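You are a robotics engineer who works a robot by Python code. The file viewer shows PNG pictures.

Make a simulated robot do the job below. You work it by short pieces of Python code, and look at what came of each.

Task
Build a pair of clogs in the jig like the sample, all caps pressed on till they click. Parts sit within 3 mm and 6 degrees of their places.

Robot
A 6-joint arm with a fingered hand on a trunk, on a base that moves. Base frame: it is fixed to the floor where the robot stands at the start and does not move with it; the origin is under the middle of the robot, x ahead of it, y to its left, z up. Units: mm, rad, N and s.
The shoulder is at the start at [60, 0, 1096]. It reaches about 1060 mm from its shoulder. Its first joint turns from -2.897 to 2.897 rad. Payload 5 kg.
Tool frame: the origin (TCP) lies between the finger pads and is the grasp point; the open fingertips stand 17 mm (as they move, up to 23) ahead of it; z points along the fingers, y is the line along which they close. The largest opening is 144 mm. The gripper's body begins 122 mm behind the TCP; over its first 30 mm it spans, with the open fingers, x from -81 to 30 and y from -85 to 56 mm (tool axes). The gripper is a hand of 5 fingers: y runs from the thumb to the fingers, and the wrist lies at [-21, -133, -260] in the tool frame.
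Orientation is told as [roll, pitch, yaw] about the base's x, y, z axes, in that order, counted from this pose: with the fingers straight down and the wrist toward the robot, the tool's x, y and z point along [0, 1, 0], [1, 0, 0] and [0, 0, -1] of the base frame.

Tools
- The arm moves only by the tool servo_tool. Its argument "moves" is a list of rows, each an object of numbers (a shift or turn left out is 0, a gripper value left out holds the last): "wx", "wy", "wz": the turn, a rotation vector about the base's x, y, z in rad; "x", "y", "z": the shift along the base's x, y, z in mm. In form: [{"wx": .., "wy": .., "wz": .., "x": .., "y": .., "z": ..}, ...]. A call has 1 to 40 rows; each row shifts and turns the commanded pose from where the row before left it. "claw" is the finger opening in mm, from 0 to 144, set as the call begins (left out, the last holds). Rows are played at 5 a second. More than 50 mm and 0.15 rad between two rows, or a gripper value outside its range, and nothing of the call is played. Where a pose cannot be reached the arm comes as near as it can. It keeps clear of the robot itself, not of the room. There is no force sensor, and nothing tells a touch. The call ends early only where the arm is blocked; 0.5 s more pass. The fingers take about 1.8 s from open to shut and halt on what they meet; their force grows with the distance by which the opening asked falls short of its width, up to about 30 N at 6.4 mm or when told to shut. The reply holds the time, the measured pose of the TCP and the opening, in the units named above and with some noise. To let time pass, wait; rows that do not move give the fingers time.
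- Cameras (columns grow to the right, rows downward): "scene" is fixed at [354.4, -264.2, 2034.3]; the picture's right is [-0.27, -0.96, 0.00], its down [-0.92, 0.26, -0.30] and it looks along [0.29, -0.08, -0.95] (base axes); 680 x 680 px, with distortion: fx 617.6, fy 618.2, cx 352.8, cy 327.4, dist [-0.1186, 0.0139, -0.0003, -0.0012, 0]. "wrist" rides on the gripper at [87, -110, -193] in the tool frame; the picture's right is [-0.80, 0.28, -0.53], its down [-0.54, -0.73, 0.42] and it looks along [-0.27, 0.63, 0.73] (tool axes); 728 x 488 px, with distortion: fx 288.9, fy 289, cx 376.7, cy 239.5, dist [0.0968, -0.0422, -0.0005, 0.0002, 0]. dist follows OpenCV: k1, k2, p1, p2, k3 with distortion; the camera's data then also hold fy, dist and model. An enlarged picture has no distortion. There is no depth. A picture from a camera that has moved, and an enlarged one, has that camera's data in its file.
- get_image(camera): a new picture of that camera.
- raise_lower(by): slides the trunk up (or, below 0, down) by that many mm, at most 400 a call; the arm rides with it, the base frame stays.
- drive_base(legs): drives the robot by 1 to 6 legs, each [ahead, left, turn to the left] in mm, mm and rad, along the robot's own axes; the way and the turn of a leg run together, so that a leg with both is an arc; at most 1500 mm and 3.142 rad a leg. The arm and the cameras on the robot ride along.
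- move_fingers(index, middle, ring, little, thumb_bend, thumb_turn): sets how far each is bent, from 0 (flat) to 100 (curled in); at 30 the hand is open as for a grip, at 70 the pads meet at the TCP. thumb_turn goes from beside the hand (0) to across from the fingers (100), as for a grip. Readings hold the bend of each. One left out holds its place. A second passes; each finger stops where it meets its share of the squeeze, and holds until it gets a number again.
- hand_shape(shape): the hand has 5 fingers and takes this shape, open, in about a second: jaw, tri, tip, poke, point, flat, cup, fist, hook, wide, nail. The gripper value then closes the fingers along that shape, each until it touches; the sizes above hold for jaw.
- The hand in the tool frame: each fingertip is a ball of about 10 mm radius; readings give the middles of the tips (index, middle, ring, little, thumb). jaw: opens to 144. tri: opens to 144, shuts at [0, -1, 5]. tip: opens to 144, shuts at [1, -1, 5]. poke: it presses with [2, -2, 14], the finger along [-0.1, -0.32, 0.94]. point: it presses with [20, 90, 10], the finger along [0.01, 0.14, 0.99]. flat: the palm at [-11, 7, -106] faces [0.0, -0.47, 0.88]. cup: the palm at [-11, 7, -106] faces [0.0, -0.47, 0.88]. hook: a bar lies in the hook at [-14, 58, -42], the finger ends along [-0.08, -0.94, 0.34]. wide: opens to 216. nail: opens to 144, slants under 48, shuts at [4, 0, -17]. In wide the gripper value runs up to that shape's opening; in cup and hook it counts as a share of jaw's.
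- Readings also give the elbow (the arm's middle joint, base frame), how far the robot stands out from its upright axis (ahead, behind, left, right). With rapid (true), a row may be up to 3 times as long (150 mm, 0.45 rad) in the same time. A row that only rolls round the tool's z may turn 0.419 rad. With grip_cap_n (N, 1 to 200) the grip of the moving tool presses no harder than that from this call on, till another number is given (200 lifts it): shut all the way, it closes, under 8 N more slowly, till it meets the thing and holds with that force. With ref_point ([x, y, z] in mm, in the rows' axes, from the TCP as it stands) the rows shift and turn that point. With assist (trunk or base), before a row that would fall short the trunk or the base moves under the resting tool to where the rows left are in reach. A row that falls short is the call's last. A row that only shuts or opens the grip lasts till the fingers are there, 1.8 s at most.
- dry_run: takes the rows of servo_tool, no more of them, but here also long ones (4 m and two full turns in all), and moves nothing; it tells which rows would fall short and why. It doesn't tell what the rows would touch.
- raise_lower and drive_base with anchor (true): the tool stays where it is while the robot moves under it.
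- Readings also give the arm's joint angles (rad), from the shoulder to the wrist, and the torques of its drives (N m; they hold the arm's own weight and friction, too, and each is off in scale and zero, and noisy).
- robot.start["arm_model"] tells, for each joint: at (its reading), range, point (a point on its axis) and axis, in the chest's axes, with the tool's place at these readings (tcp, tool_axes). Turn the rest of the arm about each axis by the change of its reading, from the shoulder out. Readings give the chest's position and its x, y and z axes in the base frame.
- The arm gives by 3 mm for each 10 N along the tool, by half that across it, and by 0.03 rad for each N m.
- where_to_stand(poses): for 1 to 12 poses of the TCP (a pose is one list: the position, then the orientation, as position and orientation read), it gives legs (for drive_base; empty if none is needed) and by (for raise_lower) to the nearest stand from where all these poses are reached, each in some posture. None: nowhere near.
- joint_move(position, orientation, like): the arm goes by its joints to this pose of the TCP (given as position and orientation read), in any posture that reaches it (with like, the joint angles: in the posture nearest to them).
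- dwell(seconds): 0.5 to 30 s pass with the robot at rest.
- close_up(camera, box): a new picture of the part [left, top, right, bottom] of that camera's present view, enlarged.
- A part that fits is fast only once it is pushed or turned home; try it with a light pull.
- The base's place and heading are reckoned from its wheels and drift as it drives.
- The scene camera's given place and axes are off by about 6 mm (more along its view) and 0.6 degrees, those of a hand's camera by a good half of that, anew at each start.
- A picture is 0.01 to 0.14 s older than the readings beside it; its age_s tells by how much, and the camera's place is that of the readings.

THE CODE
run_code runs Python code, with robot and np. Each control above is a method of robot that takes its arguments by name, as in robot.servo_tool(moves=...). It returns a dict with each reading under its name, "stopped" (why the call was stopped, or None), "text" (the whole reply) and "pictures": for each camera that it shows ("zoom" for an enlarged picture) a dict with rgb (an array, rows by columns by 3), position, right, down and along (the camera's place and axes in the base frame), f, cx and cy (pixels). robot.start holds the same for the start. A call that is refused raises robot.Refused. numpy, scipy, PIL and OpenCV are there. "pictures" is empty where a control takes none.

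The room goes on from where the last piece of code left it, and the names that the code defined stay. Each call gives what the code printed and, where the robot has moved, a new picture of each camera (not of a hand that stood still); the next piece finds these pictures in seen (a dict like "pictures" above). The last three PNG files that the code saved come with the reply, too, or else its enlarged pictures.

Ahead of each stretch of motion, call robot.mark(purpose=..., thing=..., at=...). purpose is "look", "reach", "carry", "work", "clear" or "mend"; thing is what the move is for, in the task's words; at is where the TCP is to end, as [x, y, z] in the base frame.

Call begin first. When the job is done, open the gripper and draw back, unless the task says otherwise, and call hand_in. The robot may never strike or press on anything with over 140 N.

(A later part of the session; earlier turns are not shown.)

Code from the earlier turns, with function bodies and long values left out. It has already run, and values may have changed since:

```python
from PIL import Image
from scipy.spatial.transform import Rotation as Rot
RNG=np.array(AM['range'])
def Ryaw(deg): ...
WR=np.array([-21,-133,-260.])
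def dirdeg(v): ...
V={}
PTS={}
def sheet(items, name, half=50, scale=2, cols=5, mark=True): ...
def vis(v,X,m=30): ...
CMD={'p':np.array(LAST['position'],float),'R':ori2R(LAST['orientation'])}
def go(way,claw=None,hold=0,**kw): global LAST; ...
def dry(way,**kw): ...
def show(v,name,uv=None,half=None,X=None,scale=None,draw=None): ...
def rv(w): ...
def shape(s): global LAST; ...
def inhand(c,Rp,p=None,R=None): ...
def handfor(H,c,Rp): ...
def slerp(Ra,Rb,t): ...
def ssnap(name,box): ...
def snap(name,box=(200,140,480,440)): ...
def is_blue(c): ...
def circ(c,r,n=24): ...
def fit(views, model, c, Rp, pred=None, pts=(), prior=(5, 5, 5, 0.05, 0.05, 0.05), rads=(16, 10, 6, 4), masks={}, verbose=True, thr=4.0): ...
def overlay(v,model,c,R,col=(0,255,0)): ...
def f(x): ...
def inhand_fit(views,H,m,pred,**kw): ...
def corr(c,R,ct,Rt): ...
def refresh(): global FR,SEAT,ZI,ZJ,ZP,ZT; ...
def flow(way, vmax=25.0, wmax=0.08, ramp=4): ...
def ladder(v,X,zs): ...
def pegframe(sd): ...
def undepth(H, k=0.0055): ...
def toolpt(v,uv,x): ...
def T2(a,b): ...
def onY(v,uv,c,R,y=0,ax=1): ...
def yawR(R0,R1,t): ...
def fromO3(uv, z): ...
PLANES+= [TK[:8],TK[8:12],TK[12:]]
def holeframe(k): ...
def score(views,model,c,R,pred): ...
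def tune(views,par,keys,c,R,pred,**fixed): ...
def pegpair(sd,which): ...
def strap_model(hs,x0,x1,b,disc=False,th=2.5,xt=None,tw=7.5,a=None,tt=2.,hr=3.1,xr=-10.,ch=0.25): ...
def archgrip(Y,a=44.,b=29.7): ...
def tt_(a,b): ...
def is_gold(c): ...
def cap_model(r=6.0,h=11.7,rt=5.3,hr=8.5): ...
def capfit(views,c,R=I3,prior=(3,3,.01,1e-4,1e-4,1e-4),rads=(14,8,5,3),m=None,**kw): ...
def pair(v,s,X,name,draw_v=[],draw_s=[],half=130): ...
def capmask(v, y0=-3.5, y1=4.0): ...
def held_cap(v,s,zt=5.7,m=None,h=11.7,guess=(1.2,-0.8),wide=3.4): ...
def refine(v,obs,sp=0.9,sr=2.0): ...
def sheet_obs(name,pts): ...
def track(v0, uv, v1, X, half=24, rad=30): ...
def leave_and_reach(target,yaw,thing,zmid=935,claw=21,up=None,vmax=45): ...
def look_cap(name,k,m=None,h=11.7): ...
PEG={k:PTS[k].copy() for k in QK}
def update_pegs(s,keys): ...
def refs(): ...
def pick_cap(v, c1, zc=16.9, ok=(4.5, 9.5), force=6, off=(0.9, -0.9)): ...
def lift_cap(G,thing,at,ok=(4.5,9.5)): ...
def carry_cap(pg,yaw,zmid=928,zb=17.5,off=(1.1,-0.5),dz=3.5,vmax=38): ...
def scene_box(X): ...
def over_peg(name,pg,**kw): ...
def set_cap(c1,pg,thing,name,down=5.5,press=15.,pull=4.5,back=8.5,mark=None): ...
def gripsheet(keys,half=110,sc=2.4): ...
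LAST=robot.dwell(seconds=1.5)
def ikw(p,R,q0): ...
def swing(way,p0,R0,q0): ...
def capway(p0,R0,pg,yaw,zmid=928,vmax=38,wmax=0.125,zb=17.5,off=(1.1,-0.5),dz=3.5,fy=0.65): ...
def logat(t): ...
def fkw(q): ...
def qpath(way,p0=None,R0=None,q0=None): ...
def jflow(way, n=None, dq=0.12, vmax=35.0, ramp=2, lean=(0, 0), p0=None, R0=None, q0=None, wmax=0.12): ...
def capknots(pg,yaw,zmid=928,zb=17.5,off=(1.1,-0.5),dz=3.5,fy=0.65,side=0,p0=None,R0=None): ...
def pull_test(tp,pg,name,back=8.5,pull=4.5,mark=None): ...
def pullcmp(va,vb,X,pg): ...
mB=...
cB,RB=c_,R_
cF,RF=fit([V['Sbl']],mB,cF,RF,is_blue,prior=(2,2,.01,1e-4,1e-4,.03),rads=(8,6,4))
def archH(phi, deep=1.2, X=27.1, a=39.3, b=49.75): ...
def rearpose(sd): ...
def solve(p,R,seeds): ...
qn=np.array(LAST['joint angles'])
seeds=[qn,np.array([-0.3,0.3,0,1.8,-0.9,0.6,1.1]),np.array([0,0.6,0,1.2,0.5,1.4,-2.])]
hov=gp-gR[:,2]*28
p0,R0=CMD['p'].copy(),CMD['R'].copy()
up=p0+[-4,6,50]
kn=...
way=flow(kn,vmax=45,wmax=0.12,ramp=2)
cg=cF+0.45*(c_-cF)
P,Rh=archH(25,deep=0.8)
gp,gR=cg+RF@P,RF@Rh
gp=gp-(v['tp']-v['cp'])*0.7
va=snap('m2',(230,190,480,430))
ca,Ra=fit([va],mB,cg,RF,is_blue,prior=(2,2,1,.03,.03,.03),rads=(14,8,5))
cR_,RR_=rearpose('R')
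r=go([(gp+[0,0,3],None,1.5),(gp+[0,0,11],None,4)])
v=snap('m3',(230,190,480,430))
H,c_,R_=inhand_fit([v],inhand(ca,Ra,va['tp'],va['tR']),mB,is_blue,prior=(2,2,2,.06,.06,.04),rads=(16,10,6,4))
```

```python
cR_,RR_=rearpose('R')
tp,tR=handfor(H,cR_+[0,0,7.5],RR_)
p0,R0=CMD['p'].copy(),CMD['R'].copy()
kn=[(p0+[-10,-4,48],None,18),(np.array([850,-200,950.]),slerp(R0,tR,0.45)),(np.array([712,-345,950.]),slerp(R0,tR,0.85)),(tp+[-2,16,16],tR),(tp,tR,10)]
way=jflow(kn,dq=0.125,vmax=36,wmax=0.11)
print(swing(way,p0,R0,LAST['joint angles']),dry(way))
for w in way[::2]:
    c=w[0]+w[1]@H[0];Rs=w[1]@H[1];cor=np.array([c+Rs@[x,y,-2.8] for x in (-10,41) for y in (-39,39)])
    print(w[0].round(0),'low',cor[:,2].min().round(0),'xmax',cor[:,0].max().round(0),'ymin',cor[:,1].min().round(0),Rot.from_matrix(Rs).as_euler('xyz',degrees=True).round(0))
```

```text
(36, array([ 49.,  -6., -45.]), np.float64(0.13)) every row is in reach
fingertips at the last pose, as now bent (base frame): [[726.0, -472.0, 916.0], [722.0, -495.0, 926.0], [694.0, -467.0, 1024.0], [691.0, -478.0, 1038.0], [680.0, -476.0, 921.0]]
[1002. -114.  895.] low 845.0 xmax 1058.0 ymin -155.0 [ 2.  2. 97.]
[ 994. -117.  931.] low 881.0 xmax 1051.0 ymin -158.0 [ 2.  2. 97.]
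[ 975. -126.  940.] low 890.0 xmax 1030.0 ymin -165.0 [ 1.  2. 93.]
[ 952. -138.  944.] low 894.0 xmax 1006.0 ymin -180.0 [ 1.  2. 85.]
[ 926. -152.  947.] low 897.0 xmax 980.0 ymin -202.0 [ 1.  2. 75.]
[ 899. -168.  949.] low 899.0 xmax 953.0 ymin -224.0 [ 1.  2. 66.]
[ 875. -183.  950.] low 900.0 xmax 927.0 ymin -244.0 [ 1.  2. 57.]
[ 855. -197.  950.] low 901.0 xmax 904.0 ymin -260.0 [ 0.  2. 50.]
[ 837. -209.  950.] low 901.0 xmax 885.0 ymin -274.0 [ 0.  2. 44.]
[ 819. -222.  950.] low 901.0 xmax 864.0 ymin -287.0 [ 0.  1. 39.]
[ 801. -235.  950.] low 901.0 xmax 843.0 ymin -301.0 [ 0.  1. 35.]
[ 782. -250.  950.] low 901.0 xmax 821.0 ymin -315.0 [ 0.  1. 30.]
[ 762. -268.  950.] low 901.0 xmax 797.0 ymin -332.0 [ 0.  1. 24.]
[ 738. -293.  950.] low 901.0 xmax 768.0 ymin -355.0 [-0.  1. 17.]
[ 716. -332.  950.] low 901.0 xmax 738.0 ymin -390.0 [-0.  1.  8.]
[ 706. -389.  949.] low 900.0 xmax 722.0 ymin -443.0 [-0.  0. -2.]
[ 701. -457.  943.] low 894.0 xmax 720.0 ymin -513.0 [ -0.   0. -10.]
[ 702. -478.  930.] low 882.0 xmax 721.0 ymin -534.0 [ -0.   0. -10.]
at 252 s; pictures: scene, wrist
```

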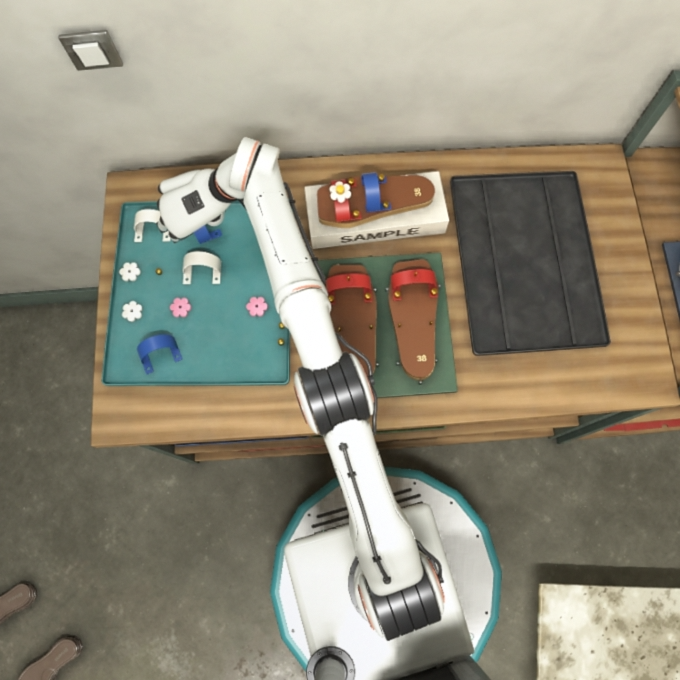

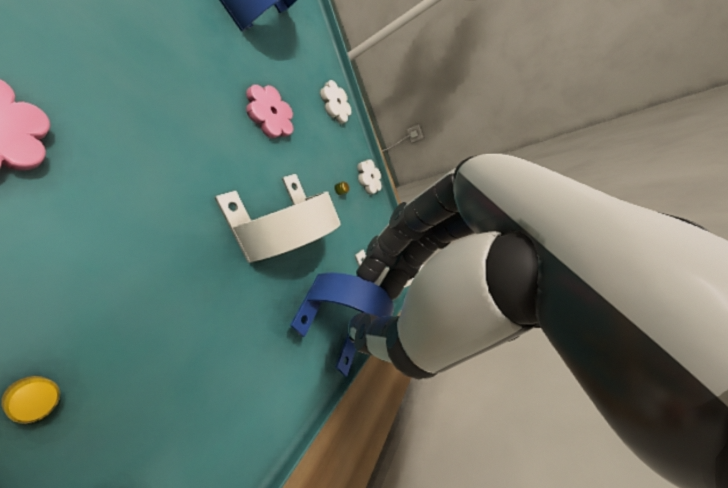

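```python
r=go(way);print(r['fingertips'],r['joint angles'])
v=snap('m4',(250,200,440,420));s=ssnap('Sm4',scene_box(cR_))
H,c_,R_=inhand_fit([v],H,mB,is_blue,prior=(2,2,2,.06,.06,.04),rads=(16,10,6,4))
print('strap - pegs',c_-cR_)
a=show(v,None,X=c_+R_@[8,0,5],half=400,scale=0.9,draw=[overlay(v,mB,c_,R_),refs()])
b=show(s,None,X=c_+R_@[8,0,5],half=170,scale=360/170,draw=[overlay(s,mB,c_,R_),refs()])
n=min(len(a),len(b));Image.fromarray(np.hstack([a[:n],b[:n]])).save('cmp.png')
```

```text
t 259.7 cmd [ 703.3 -478.9  925.6] meas-cmd [-1.2  0.4 -0.2] [ 3.  3. -3.] open 22.8 stop None tq [-0.8, -19.43, 0.6, -10.29, -1.18, -0.87, 0.26]
[[12.0, 20.7, 4.8], [-12.0, 20.2, 5.0], [-36.0, -6.6, -93.3], [-51.9, -8.0, -99.8], [0.7, -22.2, 3.4]] [0.145, -0.131, 0.0, 2.244, -1.054, 0.531, 0.431]
fit [ 672.15 -486.01  879.53] rpy [ -0.98   0.82 -10.44] n [208] inl 0.67 sd [0.12 0.25 0.25] [0.15 0.2  0.12]
in hand [  9.15 -30.52  44.29] change [ 1.07 -1.93 -1.72] [ 0.52 -1.03 -0.45]
strap - pegs [-2.74  2.8   7.14]
at 260 s; pictures: scene, wrist, cmp.png
```

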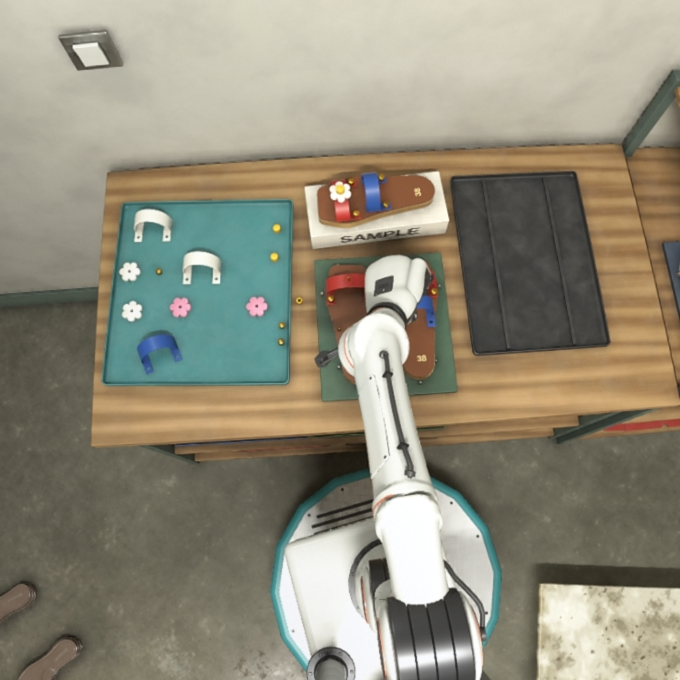

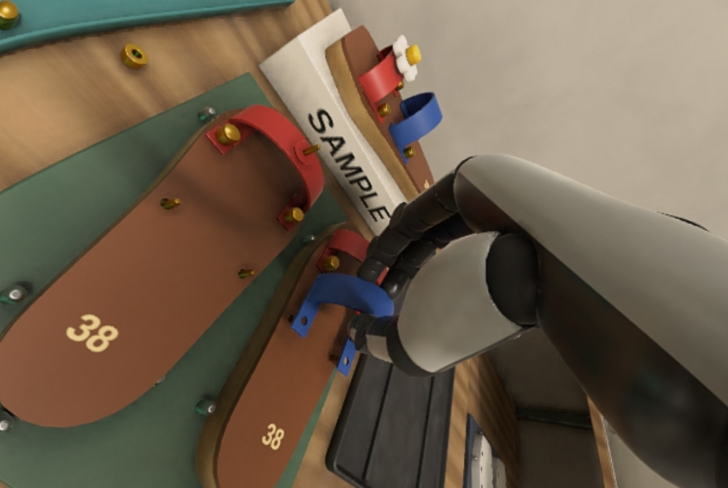

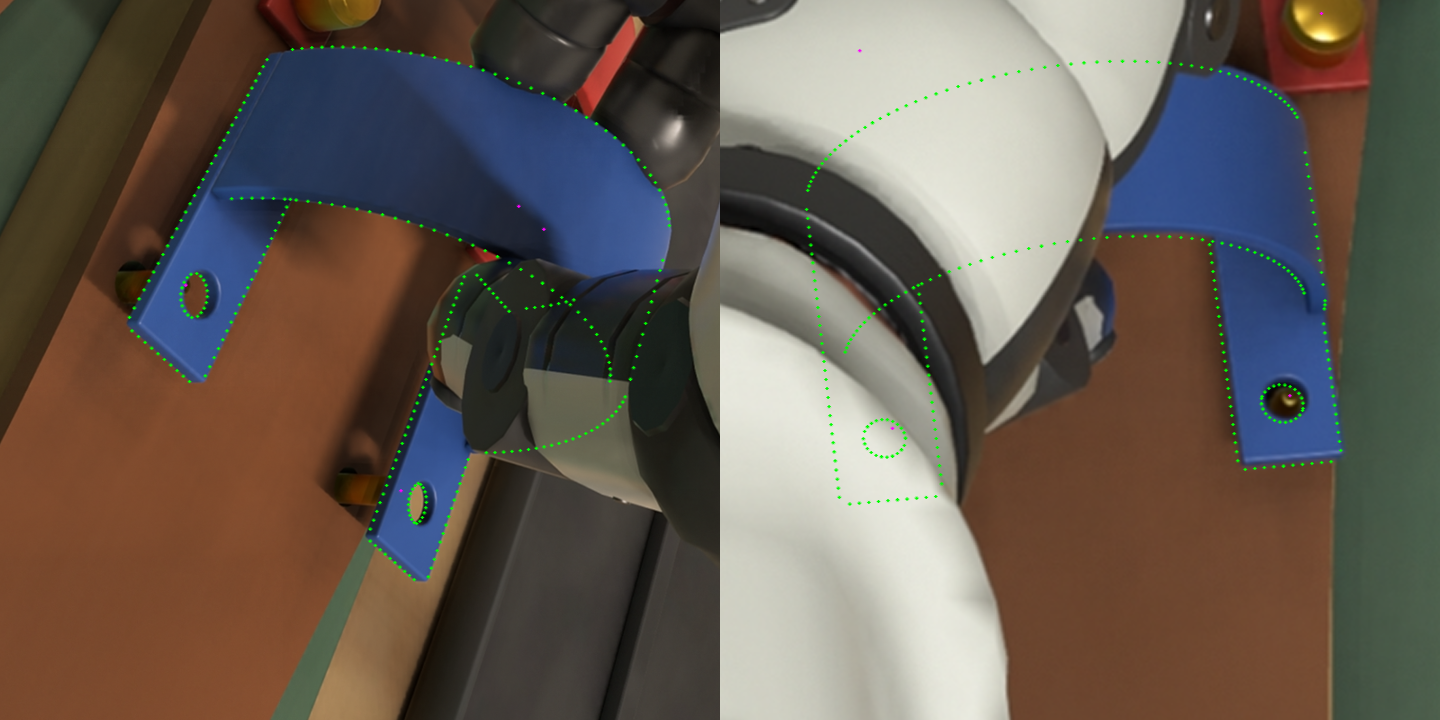

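```python
v=snap('m4',(0,30,440,440))
keys=[k for k in PLANES[0] if vis(v,PTS[k],25)];print(keys)
for k in ('qL_rl','qL_rr'): PTS['c'+k]=PEG[k].copy()
sheet([('m4',k) for k in keys+['cqL_rl','cqL_rr']],'sh',half=50,scale=2,cols=5)
```

```text
['Ltoe', 'Lbo', 'Lbi', 'Lho', 'Lhi', 'Lheel', 'Rtoe', 'Rbo', 'Rbi', 'Rhi']
at 260 s; pictures: sh.png
```

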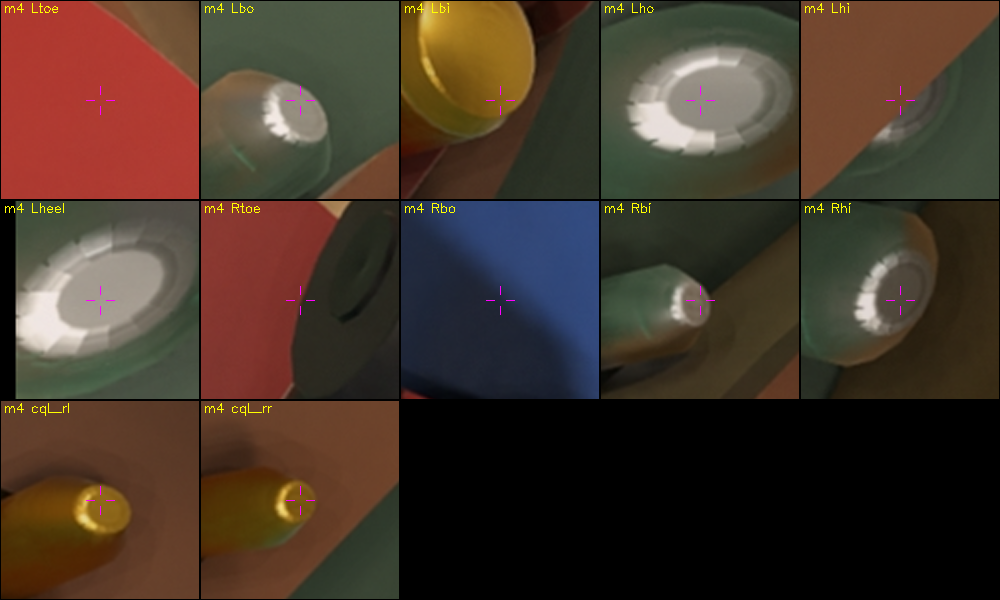

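```python
obs=sheet_obs('sh',[(300,112),(715,97),(111,286),(693,303),(898,291),(106,509),(298,501)])
refine(v,obs)
c_,R_=fit([v,s],mB,c_,R_,is_blue,prior=(2,2,2,.04,.04,.04),rads=(12,8,5,4))
print('strap - pegs',c_-cR_,'yaw',dirdeg(R_[:,0])-dirdeg(RR_[:,0]))
for sg,k in ((1,'qR_rl'),(-1,'qR_rr')): print(k,c_+R_@[0,31.33*sg,0]-PEG[k])
pegb=(np.vstack([circ(PEG[k]-[0,0,10.5],2.2,12)[0] for k in ('qR_rl','qR_rr')]),(255,0,255))
a=show(v,None,X=c_+R_@[3,0,0],half=300,scale=1.2,draw=[overlay(v,mB,c_,R_),refs(),pegb])
b=show(s,None,X=c_+R_@[8,-28,5],half=80,scale=360/80,draw=[overlay(s,mB,c_,R_),refs()])
n=min(len(a),len(b));Image.fromarray(np.hstack([a[:n],b[:n]])).save('cmp.png')
```

```text
view m4 true-cmd [-1.09  1.24 -0.24] res 1.8
fit [ 672.66 -486.79  879.5 ] rpy [ -1.44   0.8  -10.21] n [206, 129] inl 0.72 sd [0.07 0.07 0.1 ] [0.11 0.16 0.09]
strap - pegs [-2.23  2.02  7.1 ] yaw 0.2674942174352477
qR_rl [-2.42  1.86  6.31]
qR_rr [-2.04  2.18  7.89]
at 260 s; pictures: cmp.png
```

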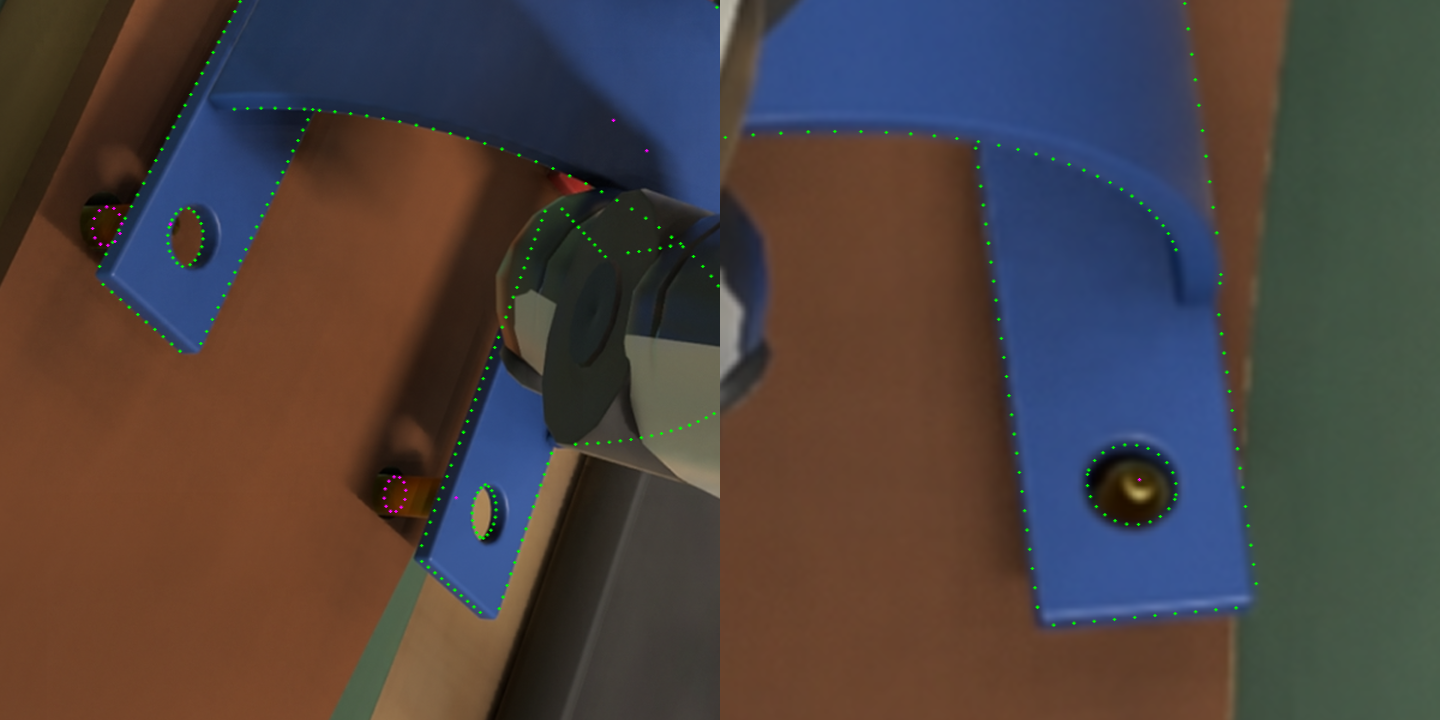

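```python
tgt=cR_+[-0.15,0.05,0]
p1,R1=corr(c_,R_,tgt+[0,0,5],RR_)
r=go([(p1,R1),(p1+[0,0,-12.5],None,2.1)]);print(r['fingertips'])
v=snap('m5',(250,200,440,420));s=ssnap('Sm5',scene_box(cR_))
c2,R2=fit([s],mB,tgt-[0,0,7.5],RR_,is_blue,prior=(1,1,.3,.005,.005,.01),rads=(8,5,4))
a=show(v,None,X=c2+R2@[3,0,0],half=300,scale=1.2,draw=[refs()])
b=show(s,None,X=c2+R2@[8,-28,5],half=80,scale=360/80,draw=[overlay(s,mB,c2,R2),refs()])
n=min(len(a),len(b));Image.fromarray(np.hstack([a[:n],b[:n]])).save('cmp.png')
```

```text
t 261.3 cmd [ 704.6 -482.   911.7] meas-cmd [ 0.7  1.  -1.2] [-1. -4. -5.] open 22.8 stop None tq [-1.09, -18.94, 0.1, -10.67, -1.23, -0.76, 0.13]
[[12.0, 20.7, 4.8], [-12.0, 20.2, 5.0], [-36.0, -6.6, -93.3], [-51.9, -8.0, -99.8], [0.7, -22.2, 3.4]]
fit [ 675.5  -489.36  864.91] rpy [ -0.08  -0.19 -10.65] n [121] inl 0.79 sd [0.17 0.1  0.3 ] [0.25 0.22 0.23]
at 261 s; pictures: scene, wrist, cmp.png
```

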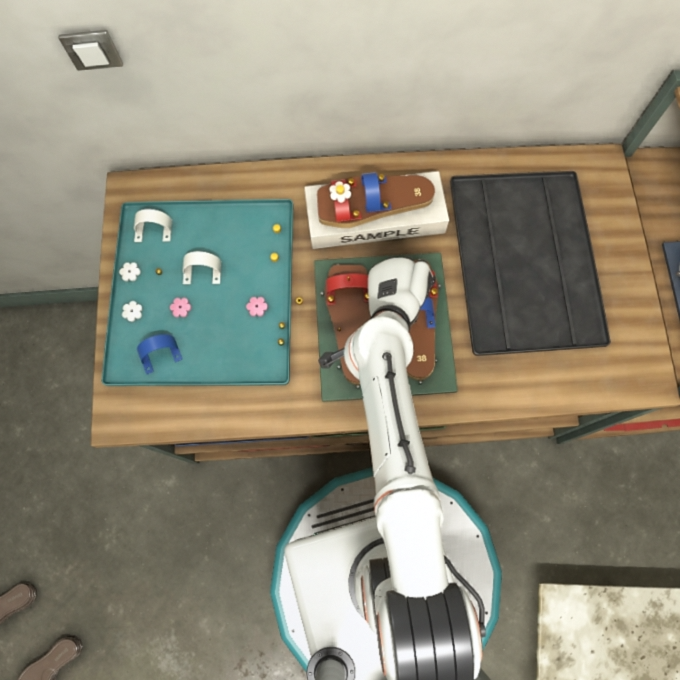

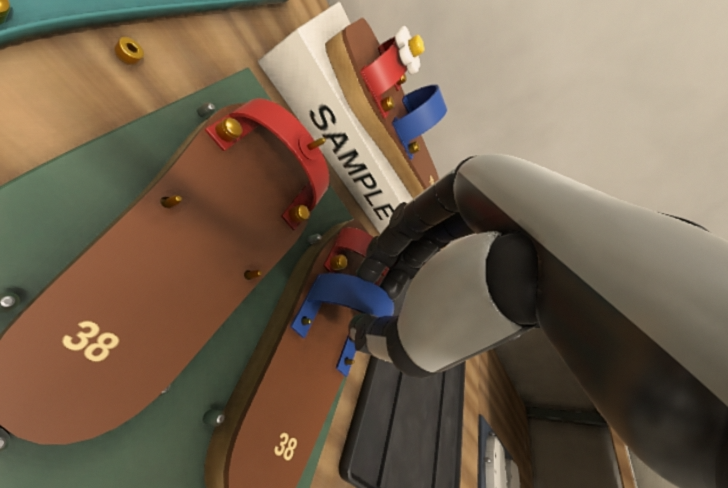

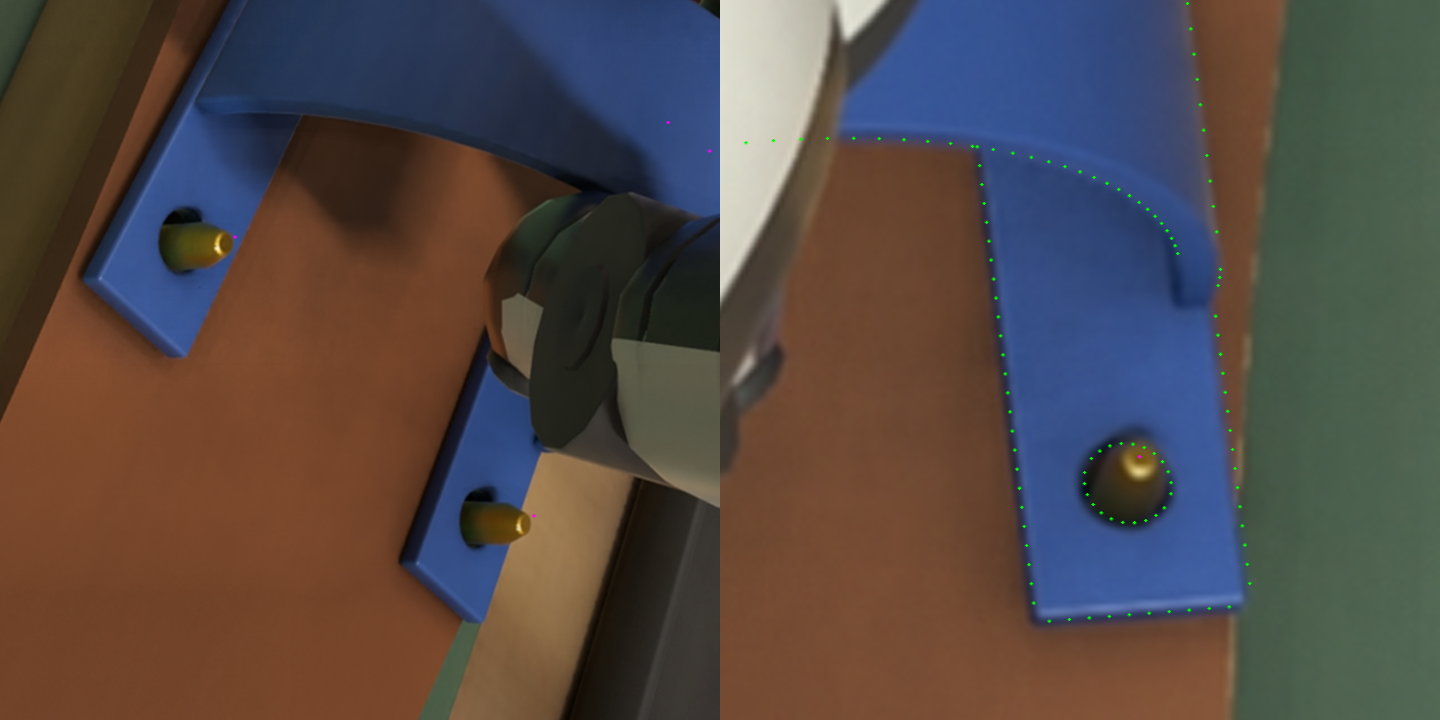

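```python
vd=snap('drop1',(95,15,165,85));vs=snap('smp2',(350,15,455,175));vp=snap('pinL1',(290,115,345,170))
P,Rh=archH(25,deep=0.8);gp,gR=cB+RB@P,RB@Rh;hov=gp-gR[:,2]*28
p0,R0=CMD['p'].copy(),CMD['R'].copy()
kn=[(p0+[-1,8,26],None,14),(np.array([712,-380,958.]),slerp(R0,gR,0.2)),(np.array([750,-80,945.]),slerp(R0,gR,0.85)),(hov+[0,-2,14],gR),(hov,gR,16)]
way=flow(kn,vmax=46,wmax=0.12,ramp=2);print(len(way),dry(way+[(gp,None)]))
robot.mark(purpose='clear',thing='far blue strap',at=(p0+[0,10,35]).tolist())
go([],claw=46,hold=2);go(way[:3])
robot.mark(purpose='reach',thing='near blue strap',at=gp.tolist())
r=go(way[3:]);print(r['fingertips'],r['joint angles'])
v=snap('n1',(230,190,480,430));s=ssnap('Sn1',(315,240,465,400))
c_,R_=fit([v],mB,cB,RB,is_blue,prior=(3,3,.01,1e-4,1e-4,.02),rads=(20,14,8,5))
print(c_-cB,'view-cmd',v['tp']-v['cp']);update_pegs(s,['qL_rl','qL_rr'])
a=show(v,None,X=cB+RB@[20,0,25],half=480,scale=0.75,draw=[overlay(v,mB,c_,R_)])
b=show(s,None,X=np.array([700,-440,872.]),half=360,scale=1,draw=[refs()])
n=min(len(a),len(b));Image.fromarray(np.hstack([a[:n],b[:n]])).save('cmp.png')
```

```text
18 every row is in reach
fingertips at the last pose, as now bent (base frame): [[787.0, 52.0, 865.0], [789.0, 30.0, 875.0], [759.0, 45.0, 974.0], [760.0, 34.0, 987.0], [745.0, 35.0, 871.0]]
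t 263.6 cmd [ 704.6 -482.   911.7] meas-cmd [-0.2  0.1 -0.4] [-1. -4. -5.] open 47.4 stop None tq [-1.64, -19.91, -0.22, -10.13, -1.11, -0.73, 0.22]
t 264.6 cmd [ 703.7 -471.7  939.8] meas-cmd [ 0.4  1.3 -1.3] [-1. -6. -5.] open 47.6 stop None tq [-1.18, -17.38, 0.39, -10.17, -1.22, -0.8, 0.09]
t 268.7 cmd [766.   50.5 900.3] meas-cmd [-0.6  1.6  0.2] [ 0. -1. -1.] open 47.6 stop None tq [-1.54, -34.0, 0.1, -9.9, -2.75, -0.55, 0.09]
[[12.2, 32.6, 5.0], [-12.5, 32.7, 5.1], [-34.9, -10.2, -78.9], [-51.3, -10.8, -88.1], [0.0, -34.5, 3.9]] [-0.81, 0.496, 0.0, 1.499, -1.18, 1.169, 0.63]
fit [743.23  19.85 827.49] rpy [-0.    0.    9.09] n [234] inl 0.44 sd [0.06 0.06 0.01] [0.01 0.01 0.11]
[ 0.67 -0.93 -0.  ] view-cmd [-0.23  0.73 -1.23]
qL_rl moved [ 0.01 -0.01] score 0.85
qL_rr moved [0.   0.01] score 0.8
at 269 s; pictures: scene, wrist, cmp.png
```

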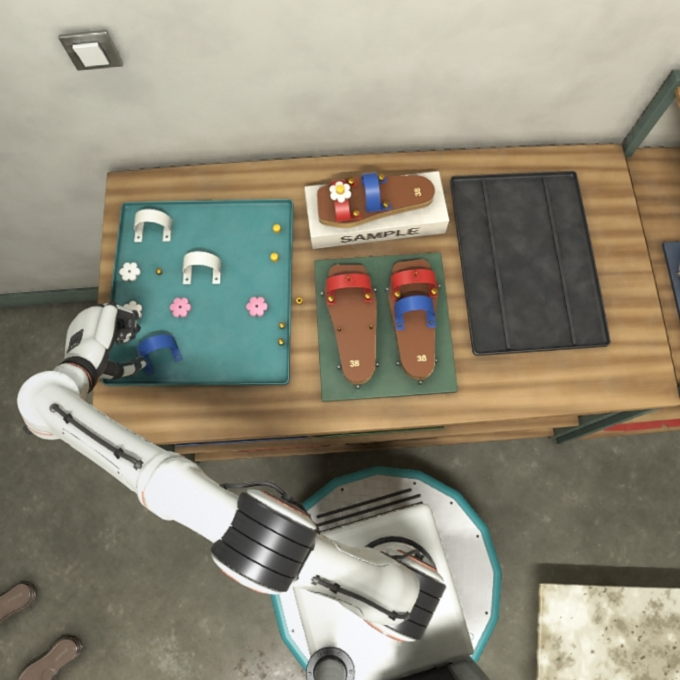

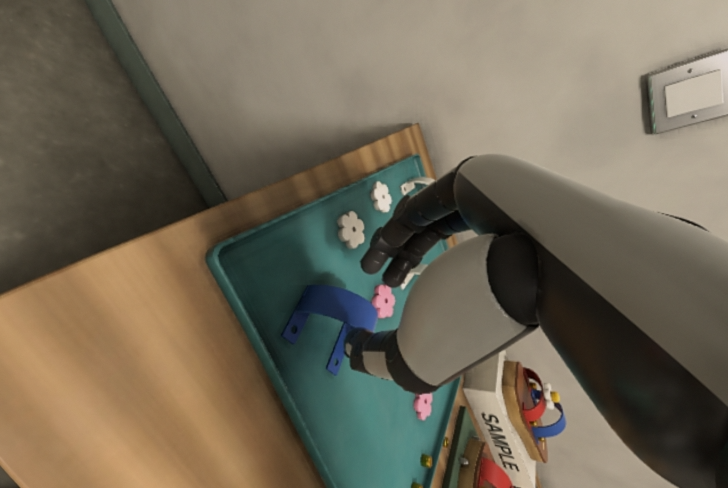

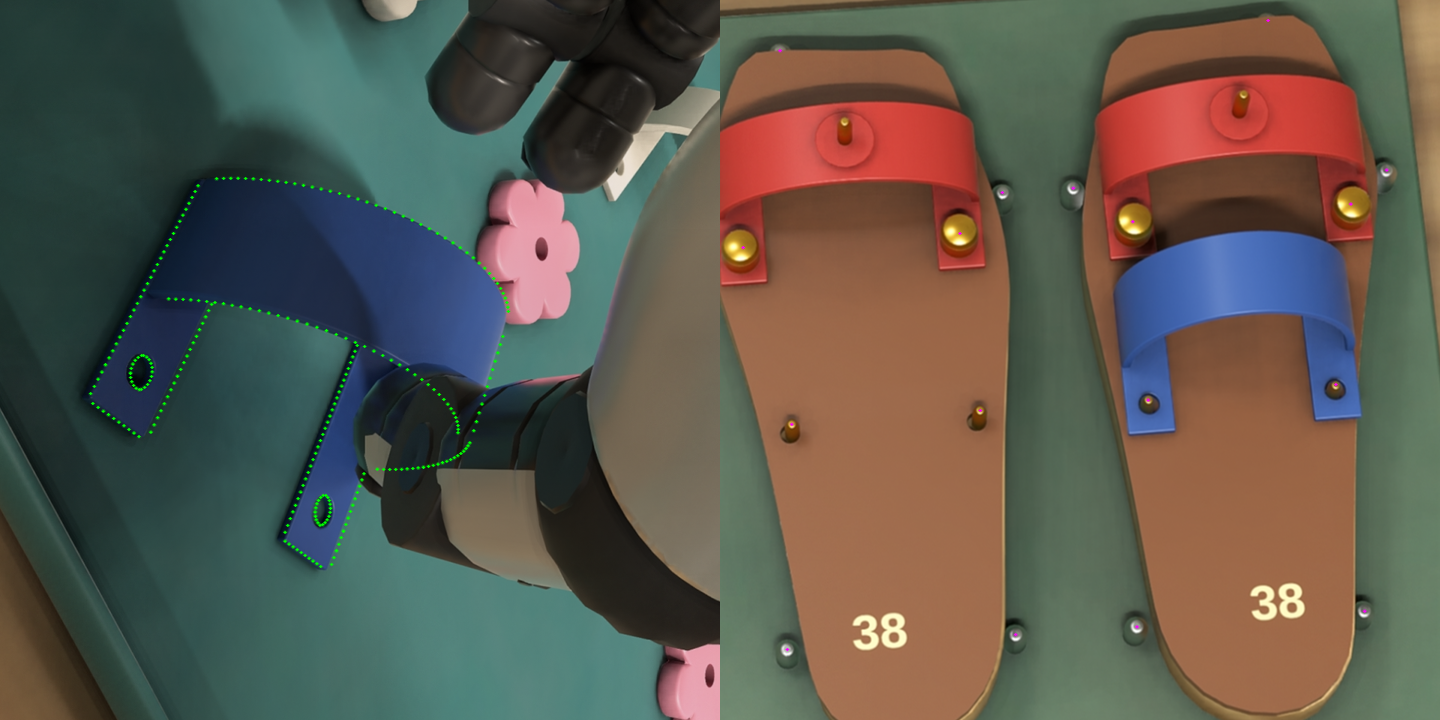

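```python
cg=cB+0.45*(c_-cB)
P,Rh=archH(25,deep=1.0);gp,gR=cg+RB@P,RB@Rh
gp=gp-(v['tp']-v['cp'])*0.7
r=go([(gp-gR[:,2]*6,gR,11),(gp,None,3)])
r=go([],claw=0,grip_cap_n=9,hold=4);print(r['fingertips']);assert 20<r['opening']<28
cL_,RL_=rearpose('L')
robot.mark(purpose='carry',thing='near blue strap',at=(cL_-[0,0,7.5]+RL_@P).tolist())
r=go([(gp+[0,0,3],None,1.5),(gp+[0,0,11],None,4)]);print(r['fingertips']);assert 20<r['opening']<28
v=snap('n3',(230,190,480,430))
H2,c_,R_=inhand_fit([v],H,mB,is_blue,prior=(2,2,2,.05,.05,.04),rads=(20,14,10,6,4))
show(v,'cmp',X=c_+R_@[20,0,25],half=480,scale=1.0,draw=[overlay(v,mB,c_,R_)])
```

```text
t 270.0 cmd [768.2  37.9 875.9] meas-cmd [ 0.8  0.6 -0.2] [-1. -0. -2.] open 47.6 stop None tq [-0.65, -33.54, 0.51, -9.92, -2.7, -0.41, 0.26]
t 272.1 cmd [768.2  37.9 875.9] meas-cmd [ 0.3  0.8 -0.2] [-1. -0. -1.] open 23.3 stop None tq [-1.7, -33.88, 0.25, -9.58, -2.56, -0.35, 0.12]
[[11.6, 19.5, 5.0], [-13.1, 18.6, 5.6], [-34.9, -9.0, -87.8], [-51.5, -10.5, -95.9], [-0.1, -25.4, 4.2]]
t 273.2 cmd [768.2  37.9 886.9] meas-cmd [-0.4  0.7  0.3] [ 2. -1. -0.] open 23.0 stop None tq [-1.82, -33.24, -0.47, -10.61, -2.7, -0.45, 0.1]
[[11.6, 19.5, 5.0], [-11.9, 19.1, 6.1], [-34.6, -7.0, -93.4], [-51.9, -7.7, -100.0], [0.4, -25.8, 4.4]]
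fit [740.02  23.78 837.7 ] rpy [0.17 0.07 6.62] n [195] inl 0.82 sd [0.17 0.19 0.24] [0.14 0.16 0.11]
in hand [ 10.22 -29.94  48.85] change [1.07 0.58 4.55] [-2.78 -0.58  0.27]
at 273 s; pictures: scene, wrist, cmp.png
```

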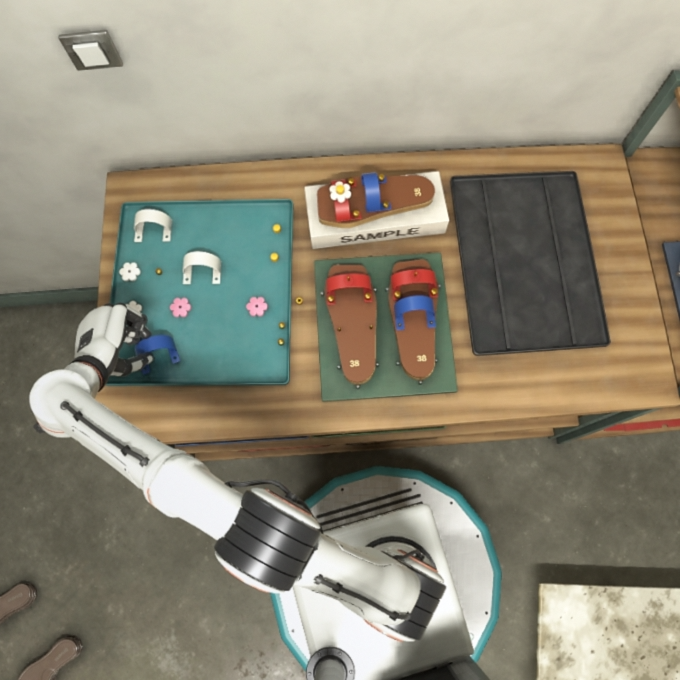

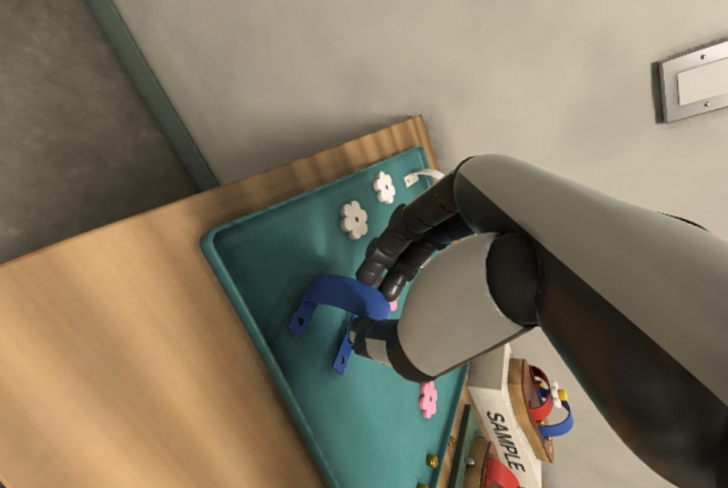

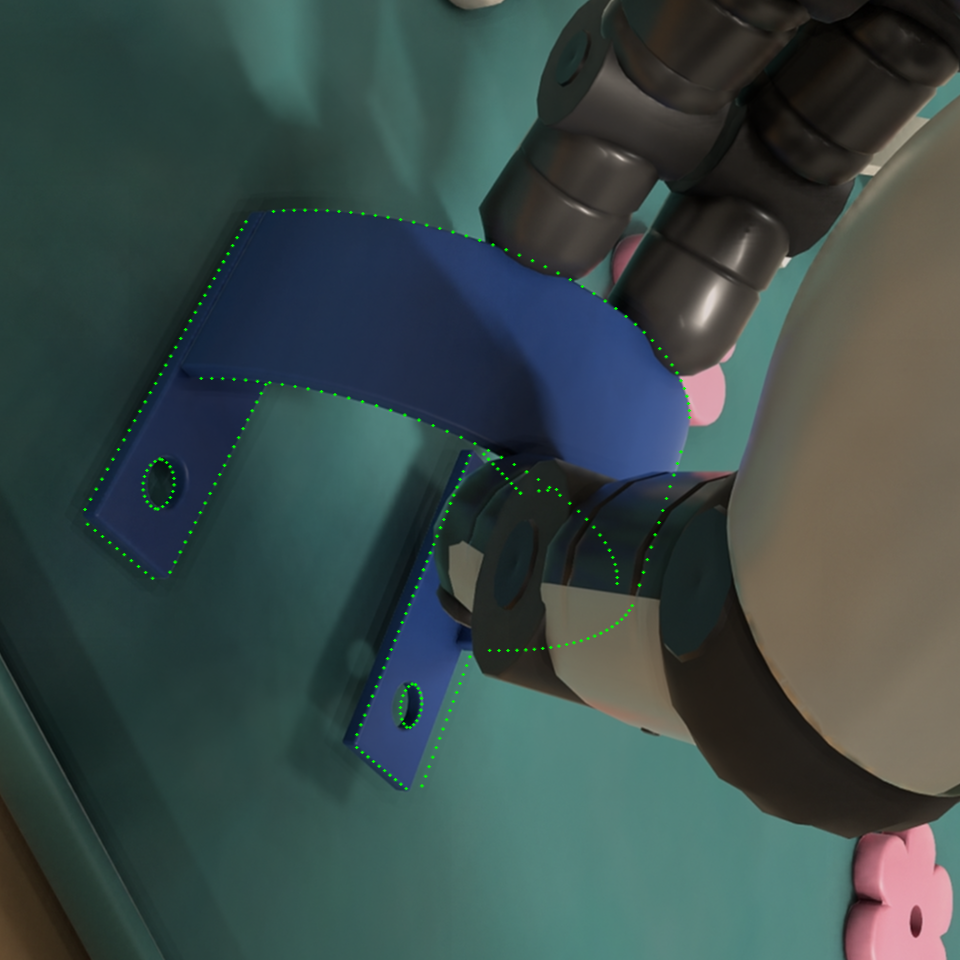

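```python
s=ssnap('Sn3',scene_box(cB+[20,0,30]))
c_,R_=fit([v,s],mB,c_,R_,is_blue,prior=(2,2,2,.04,.04,.04),rads=(12,8,5,4))
H2=inhand(c_,R_,v['tp'],v['tR']);print(H2[0],H[0])
def edge_depth(Hh,tips):
    out=[]
    for i in (0,1,4):
        q=Hh[1].T@(np.array(tips[i])-Hh[0]);t=np.linspace(0,np.pi,2000);d=np.hypot(37.8*np.cos(t)-q[1],48.25*np.sin(t)-q[2]).min()
        out.append((q.round(1).tolist(),round(d*(1 if (q[1]/37.8)**2+(q[2]/48.25)**2>1 else -1),1)))
    return out
print(edge_depth(H2,v['tips']));print(edge_depth(H,V['m4']['tips']))
a=show(v,None,X=c_+R_@[20,0,25],half=480,scale=0.75,draw=[overlay(v,mB,c_,R_)])
b=show(s,None,X=c_+R_@[20,0,25],half=180,scale=2,draw=[overlay(s,mB,c_,R_)])
n=min(len(a),len(b));Image.fromarray(np.hstack([a[:n],b[:n]])).save('cmp.png')
```

```text
fit [739.33  24.15 838.22] rpy [0.32 0.49 6.2 ] n [193, 209] inl 0.71 sd [0.07 0.04 0.07] [0.11 0.15 0.09]
[ 10.43 -30.57  48.18] [  9.15 -30.52  44.29]
[([48.8, 21.6, 39.0], np.float64(-0.4)), ([49.3, -0.1, 48.0], np.float64(-0.2)), ([4.0, 9.8, 43.9], np.float64(-2.5))]
[([48.4, 22.2, 36.8], np.float64(-1.6)), ([48.6, 0.5, 46.9], np.float64(-1.3)), ([5.8, 10.4, 40.9], np.float64(-5.1))]
at 273 s; pictures: cmp.png
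```

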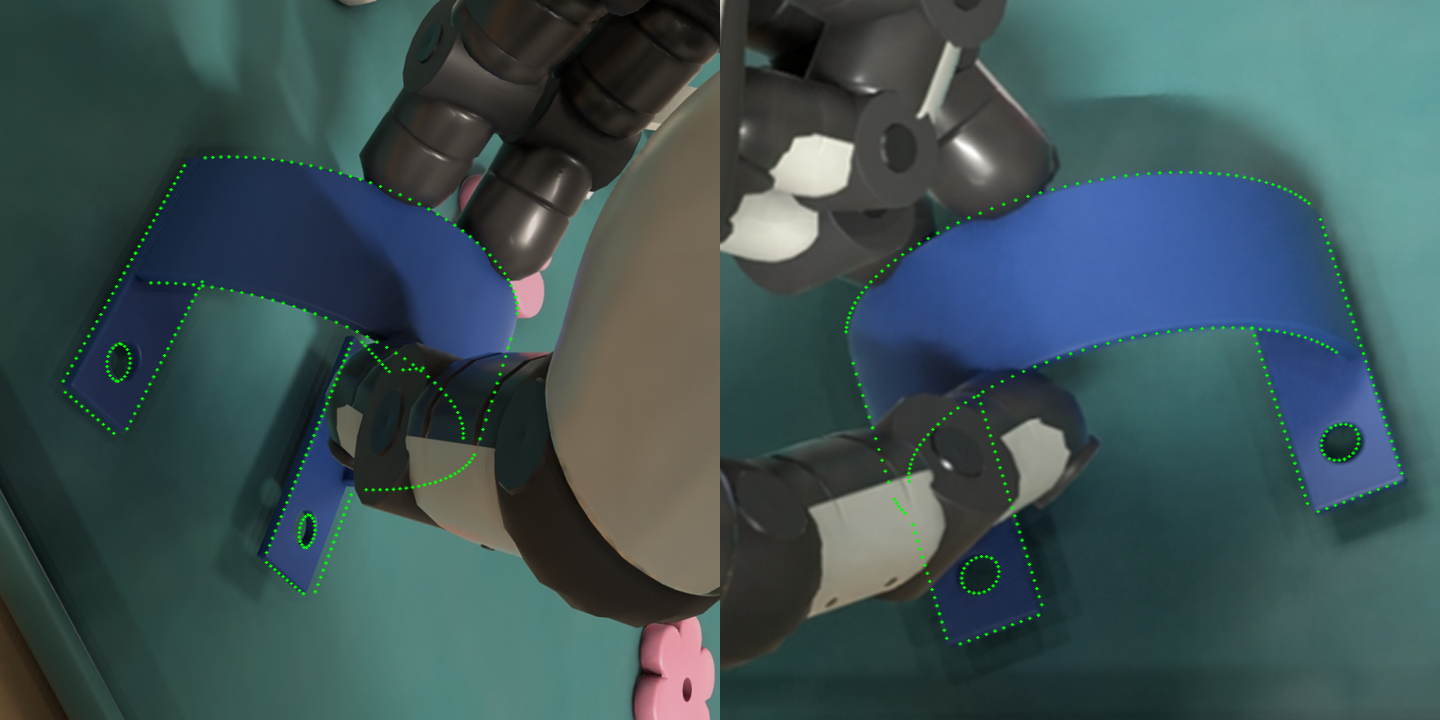

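```python
H=H2
tp,tR=handfor(H,cL_+[0,0,8],RL_);tp=tp+[0.5,-0.8,0]
p0,R0=CMD['p'].copy(),CMD['R'].copy()
kn=[(p0+[-3,-14,30],None,16),(np.array([738,-170,942.]),slerp(R0,tR,0.6)),(tp+[-2,30,15],tR),(tp,tR,11)]
way=jflow(kn,dq=0.1,vmax=33,wmax=0.11)
print(swing(way,p0,R0,LAST['joint angles']),dry(way)[:25])
r=go(way);print(r['fingertips'],r['joint angles'])
v=snap('n4',(130,150,440,440));s=ssnap('Sn4',scene_box(cL_))
c_,R_=fit([v,s],mB,v['tp']+v['tR']@H[0],v['tR']@H[1],is_blue,prior=(2,2,2,.04,.04,.04),rads=(16,10,6,4))
print('strap - pegs',c_-cL_,'yaw',dirdeg(R_[:,0])-dirdeg(RL_[:,0]))
for sg,k in ((1,'qL_rl'),(-1,'qL_rr')): print(k,c_+R_@[0,31.33*sg,0]-PEG[k])
pegb=(np.vstack([circ(PEG[k]-[0,0,10.5],2.2,12)[0] for k in ('qL_rl','qL_rr')]),(255,0,255))
a=show(v,None,X=c_+R_@[3,0,0],half=300,scale=1.2,draw=[overlay(v,mB,c_,R_),refs(),pegb])
b=show(s,None,X=c_+R_@[8,-20,5],half=110,scale=360/110,draw=[overlay(s,mB,c_,R_),refs()])
n=min(len(a),len(b));Image.fromarray(np.hstack([a[:n],b[:n]])).save('cmp.png')
```

```text
(19, array([  37., -113.,   20.]), np.float64(0.06)) every row is in reach
fin
t 277.9 cmd [ 729.9 -366.2  928.7] meas-cmd [ 0.6  0.3 -0.5] [-2. -2. -4.] open 22.2 stop None tq [-1.72, -20.84, 0.97, -10.17, -2.14, -0.61, 0.23]
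[[12.9, 19.7, 5.9], [-12.7, 18.0, 5.7], [-34.6, -7.0, -93.4], [-51.9, -7.7, -100.0], [0.4, -25.8, 4.4]] [-0.141, -0.042, 0.0, 2.133, -1.131, 0.801, 0.572]
fit [ 698.1  -373.01  878.36] rpy [  0.19   0.1  -10.53] n [196, 152] inl 0.59 sd [0.07 0.08 0.11] [0.14 0.17 0.1 ]
strap - pegs [ 0.19 -1.1   5.96] yaw 0.4555445876596771
qL_rl [-0.09 -1.21  6.06]
qL_rr [ 0.46 -0.99  5.86]
at 278 s; pictures: scene, wrist, cmp.png
```

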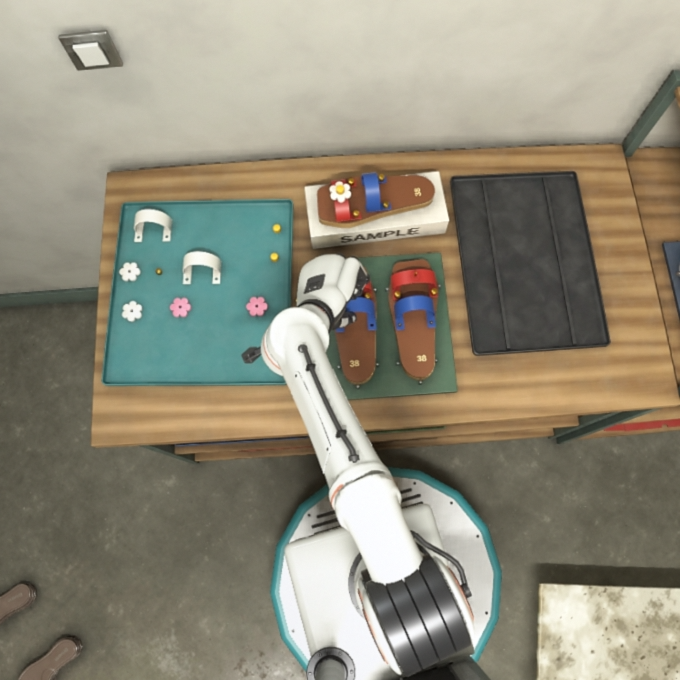

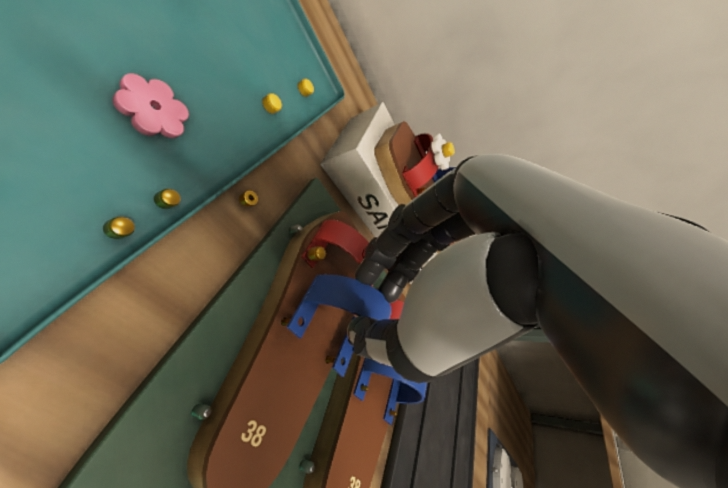

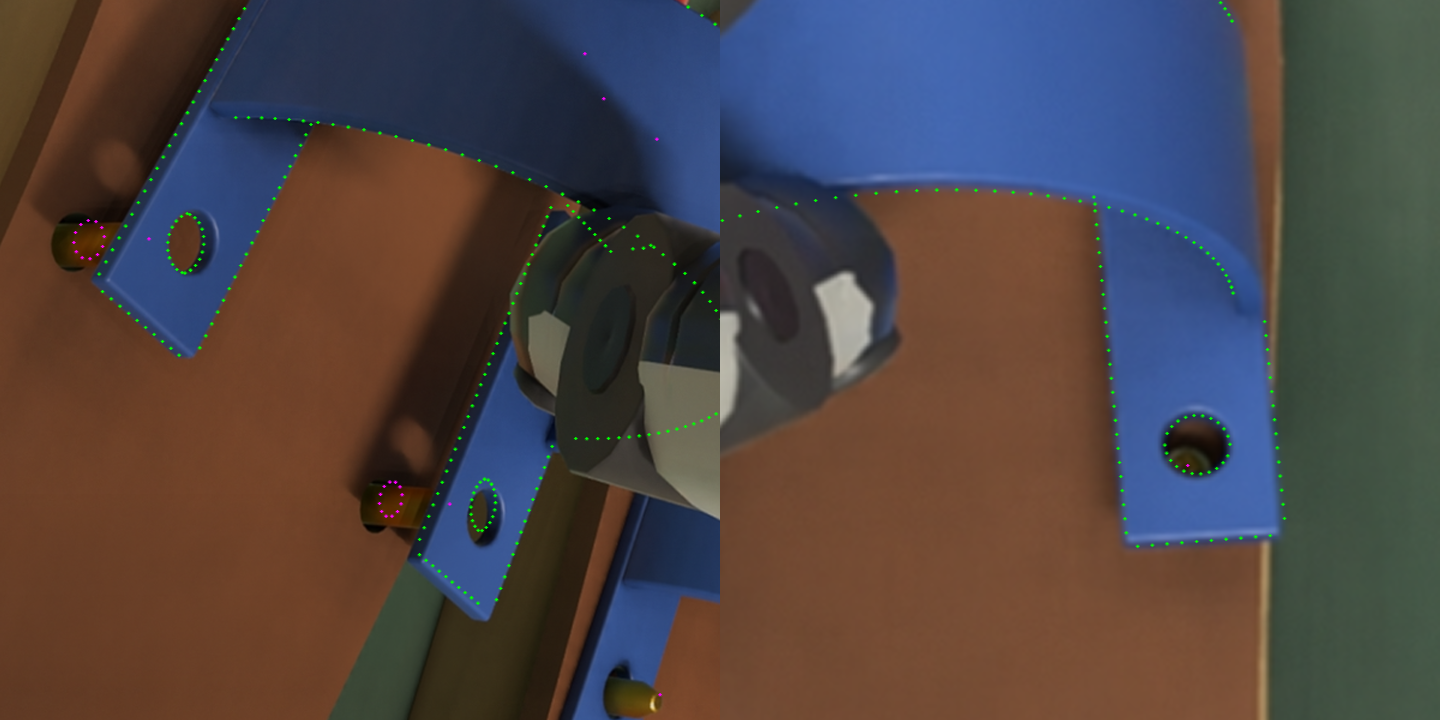

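```python
c3=c_+[-0.15,0.25,1.0]
p1,R1=corr(c3,R_,cL_+[0,0,5],RL_)
r=go([(p1,R1),(p1+[0,0,-12.6],None,2.1)]);print(r['fingertips'])
v=snap('n5',(250,200,440,420));s=ssnap('Sn5',scene_box(cL_))
a=show(v,None,X=cL_+[3,0,-7],half=300,scale=1.2,draw=[refs()])
b=show(s,None,X=cL_+RL_@[8,-20,0],half=110,scale=360/110,draw=[refs()])
n=min(len(a),len(b));Image.fromarray(np.hstack([a[:n],b[:n]])).save('cmp.png')
```

```text
t 279.6 cmd [ 729.8 -365.4  914.1] meas-cmd [-0.2  0.1 -0.3] [ 1. -2. -2.] open 22.2 stop None tq [-1.34, -21.4, 0.36, -9.99, -2.09, -0.42, 0.07]
[[12.9, 19.7, 5.9], [-12.7, 18.0, 5.7], [-34.6, -7.0, -93.4], [-51.9, -7.7, -100.0], [0.4, -25.8, 4.4]]
at 280 s; pictures: scene, wrist, cmp.png
```

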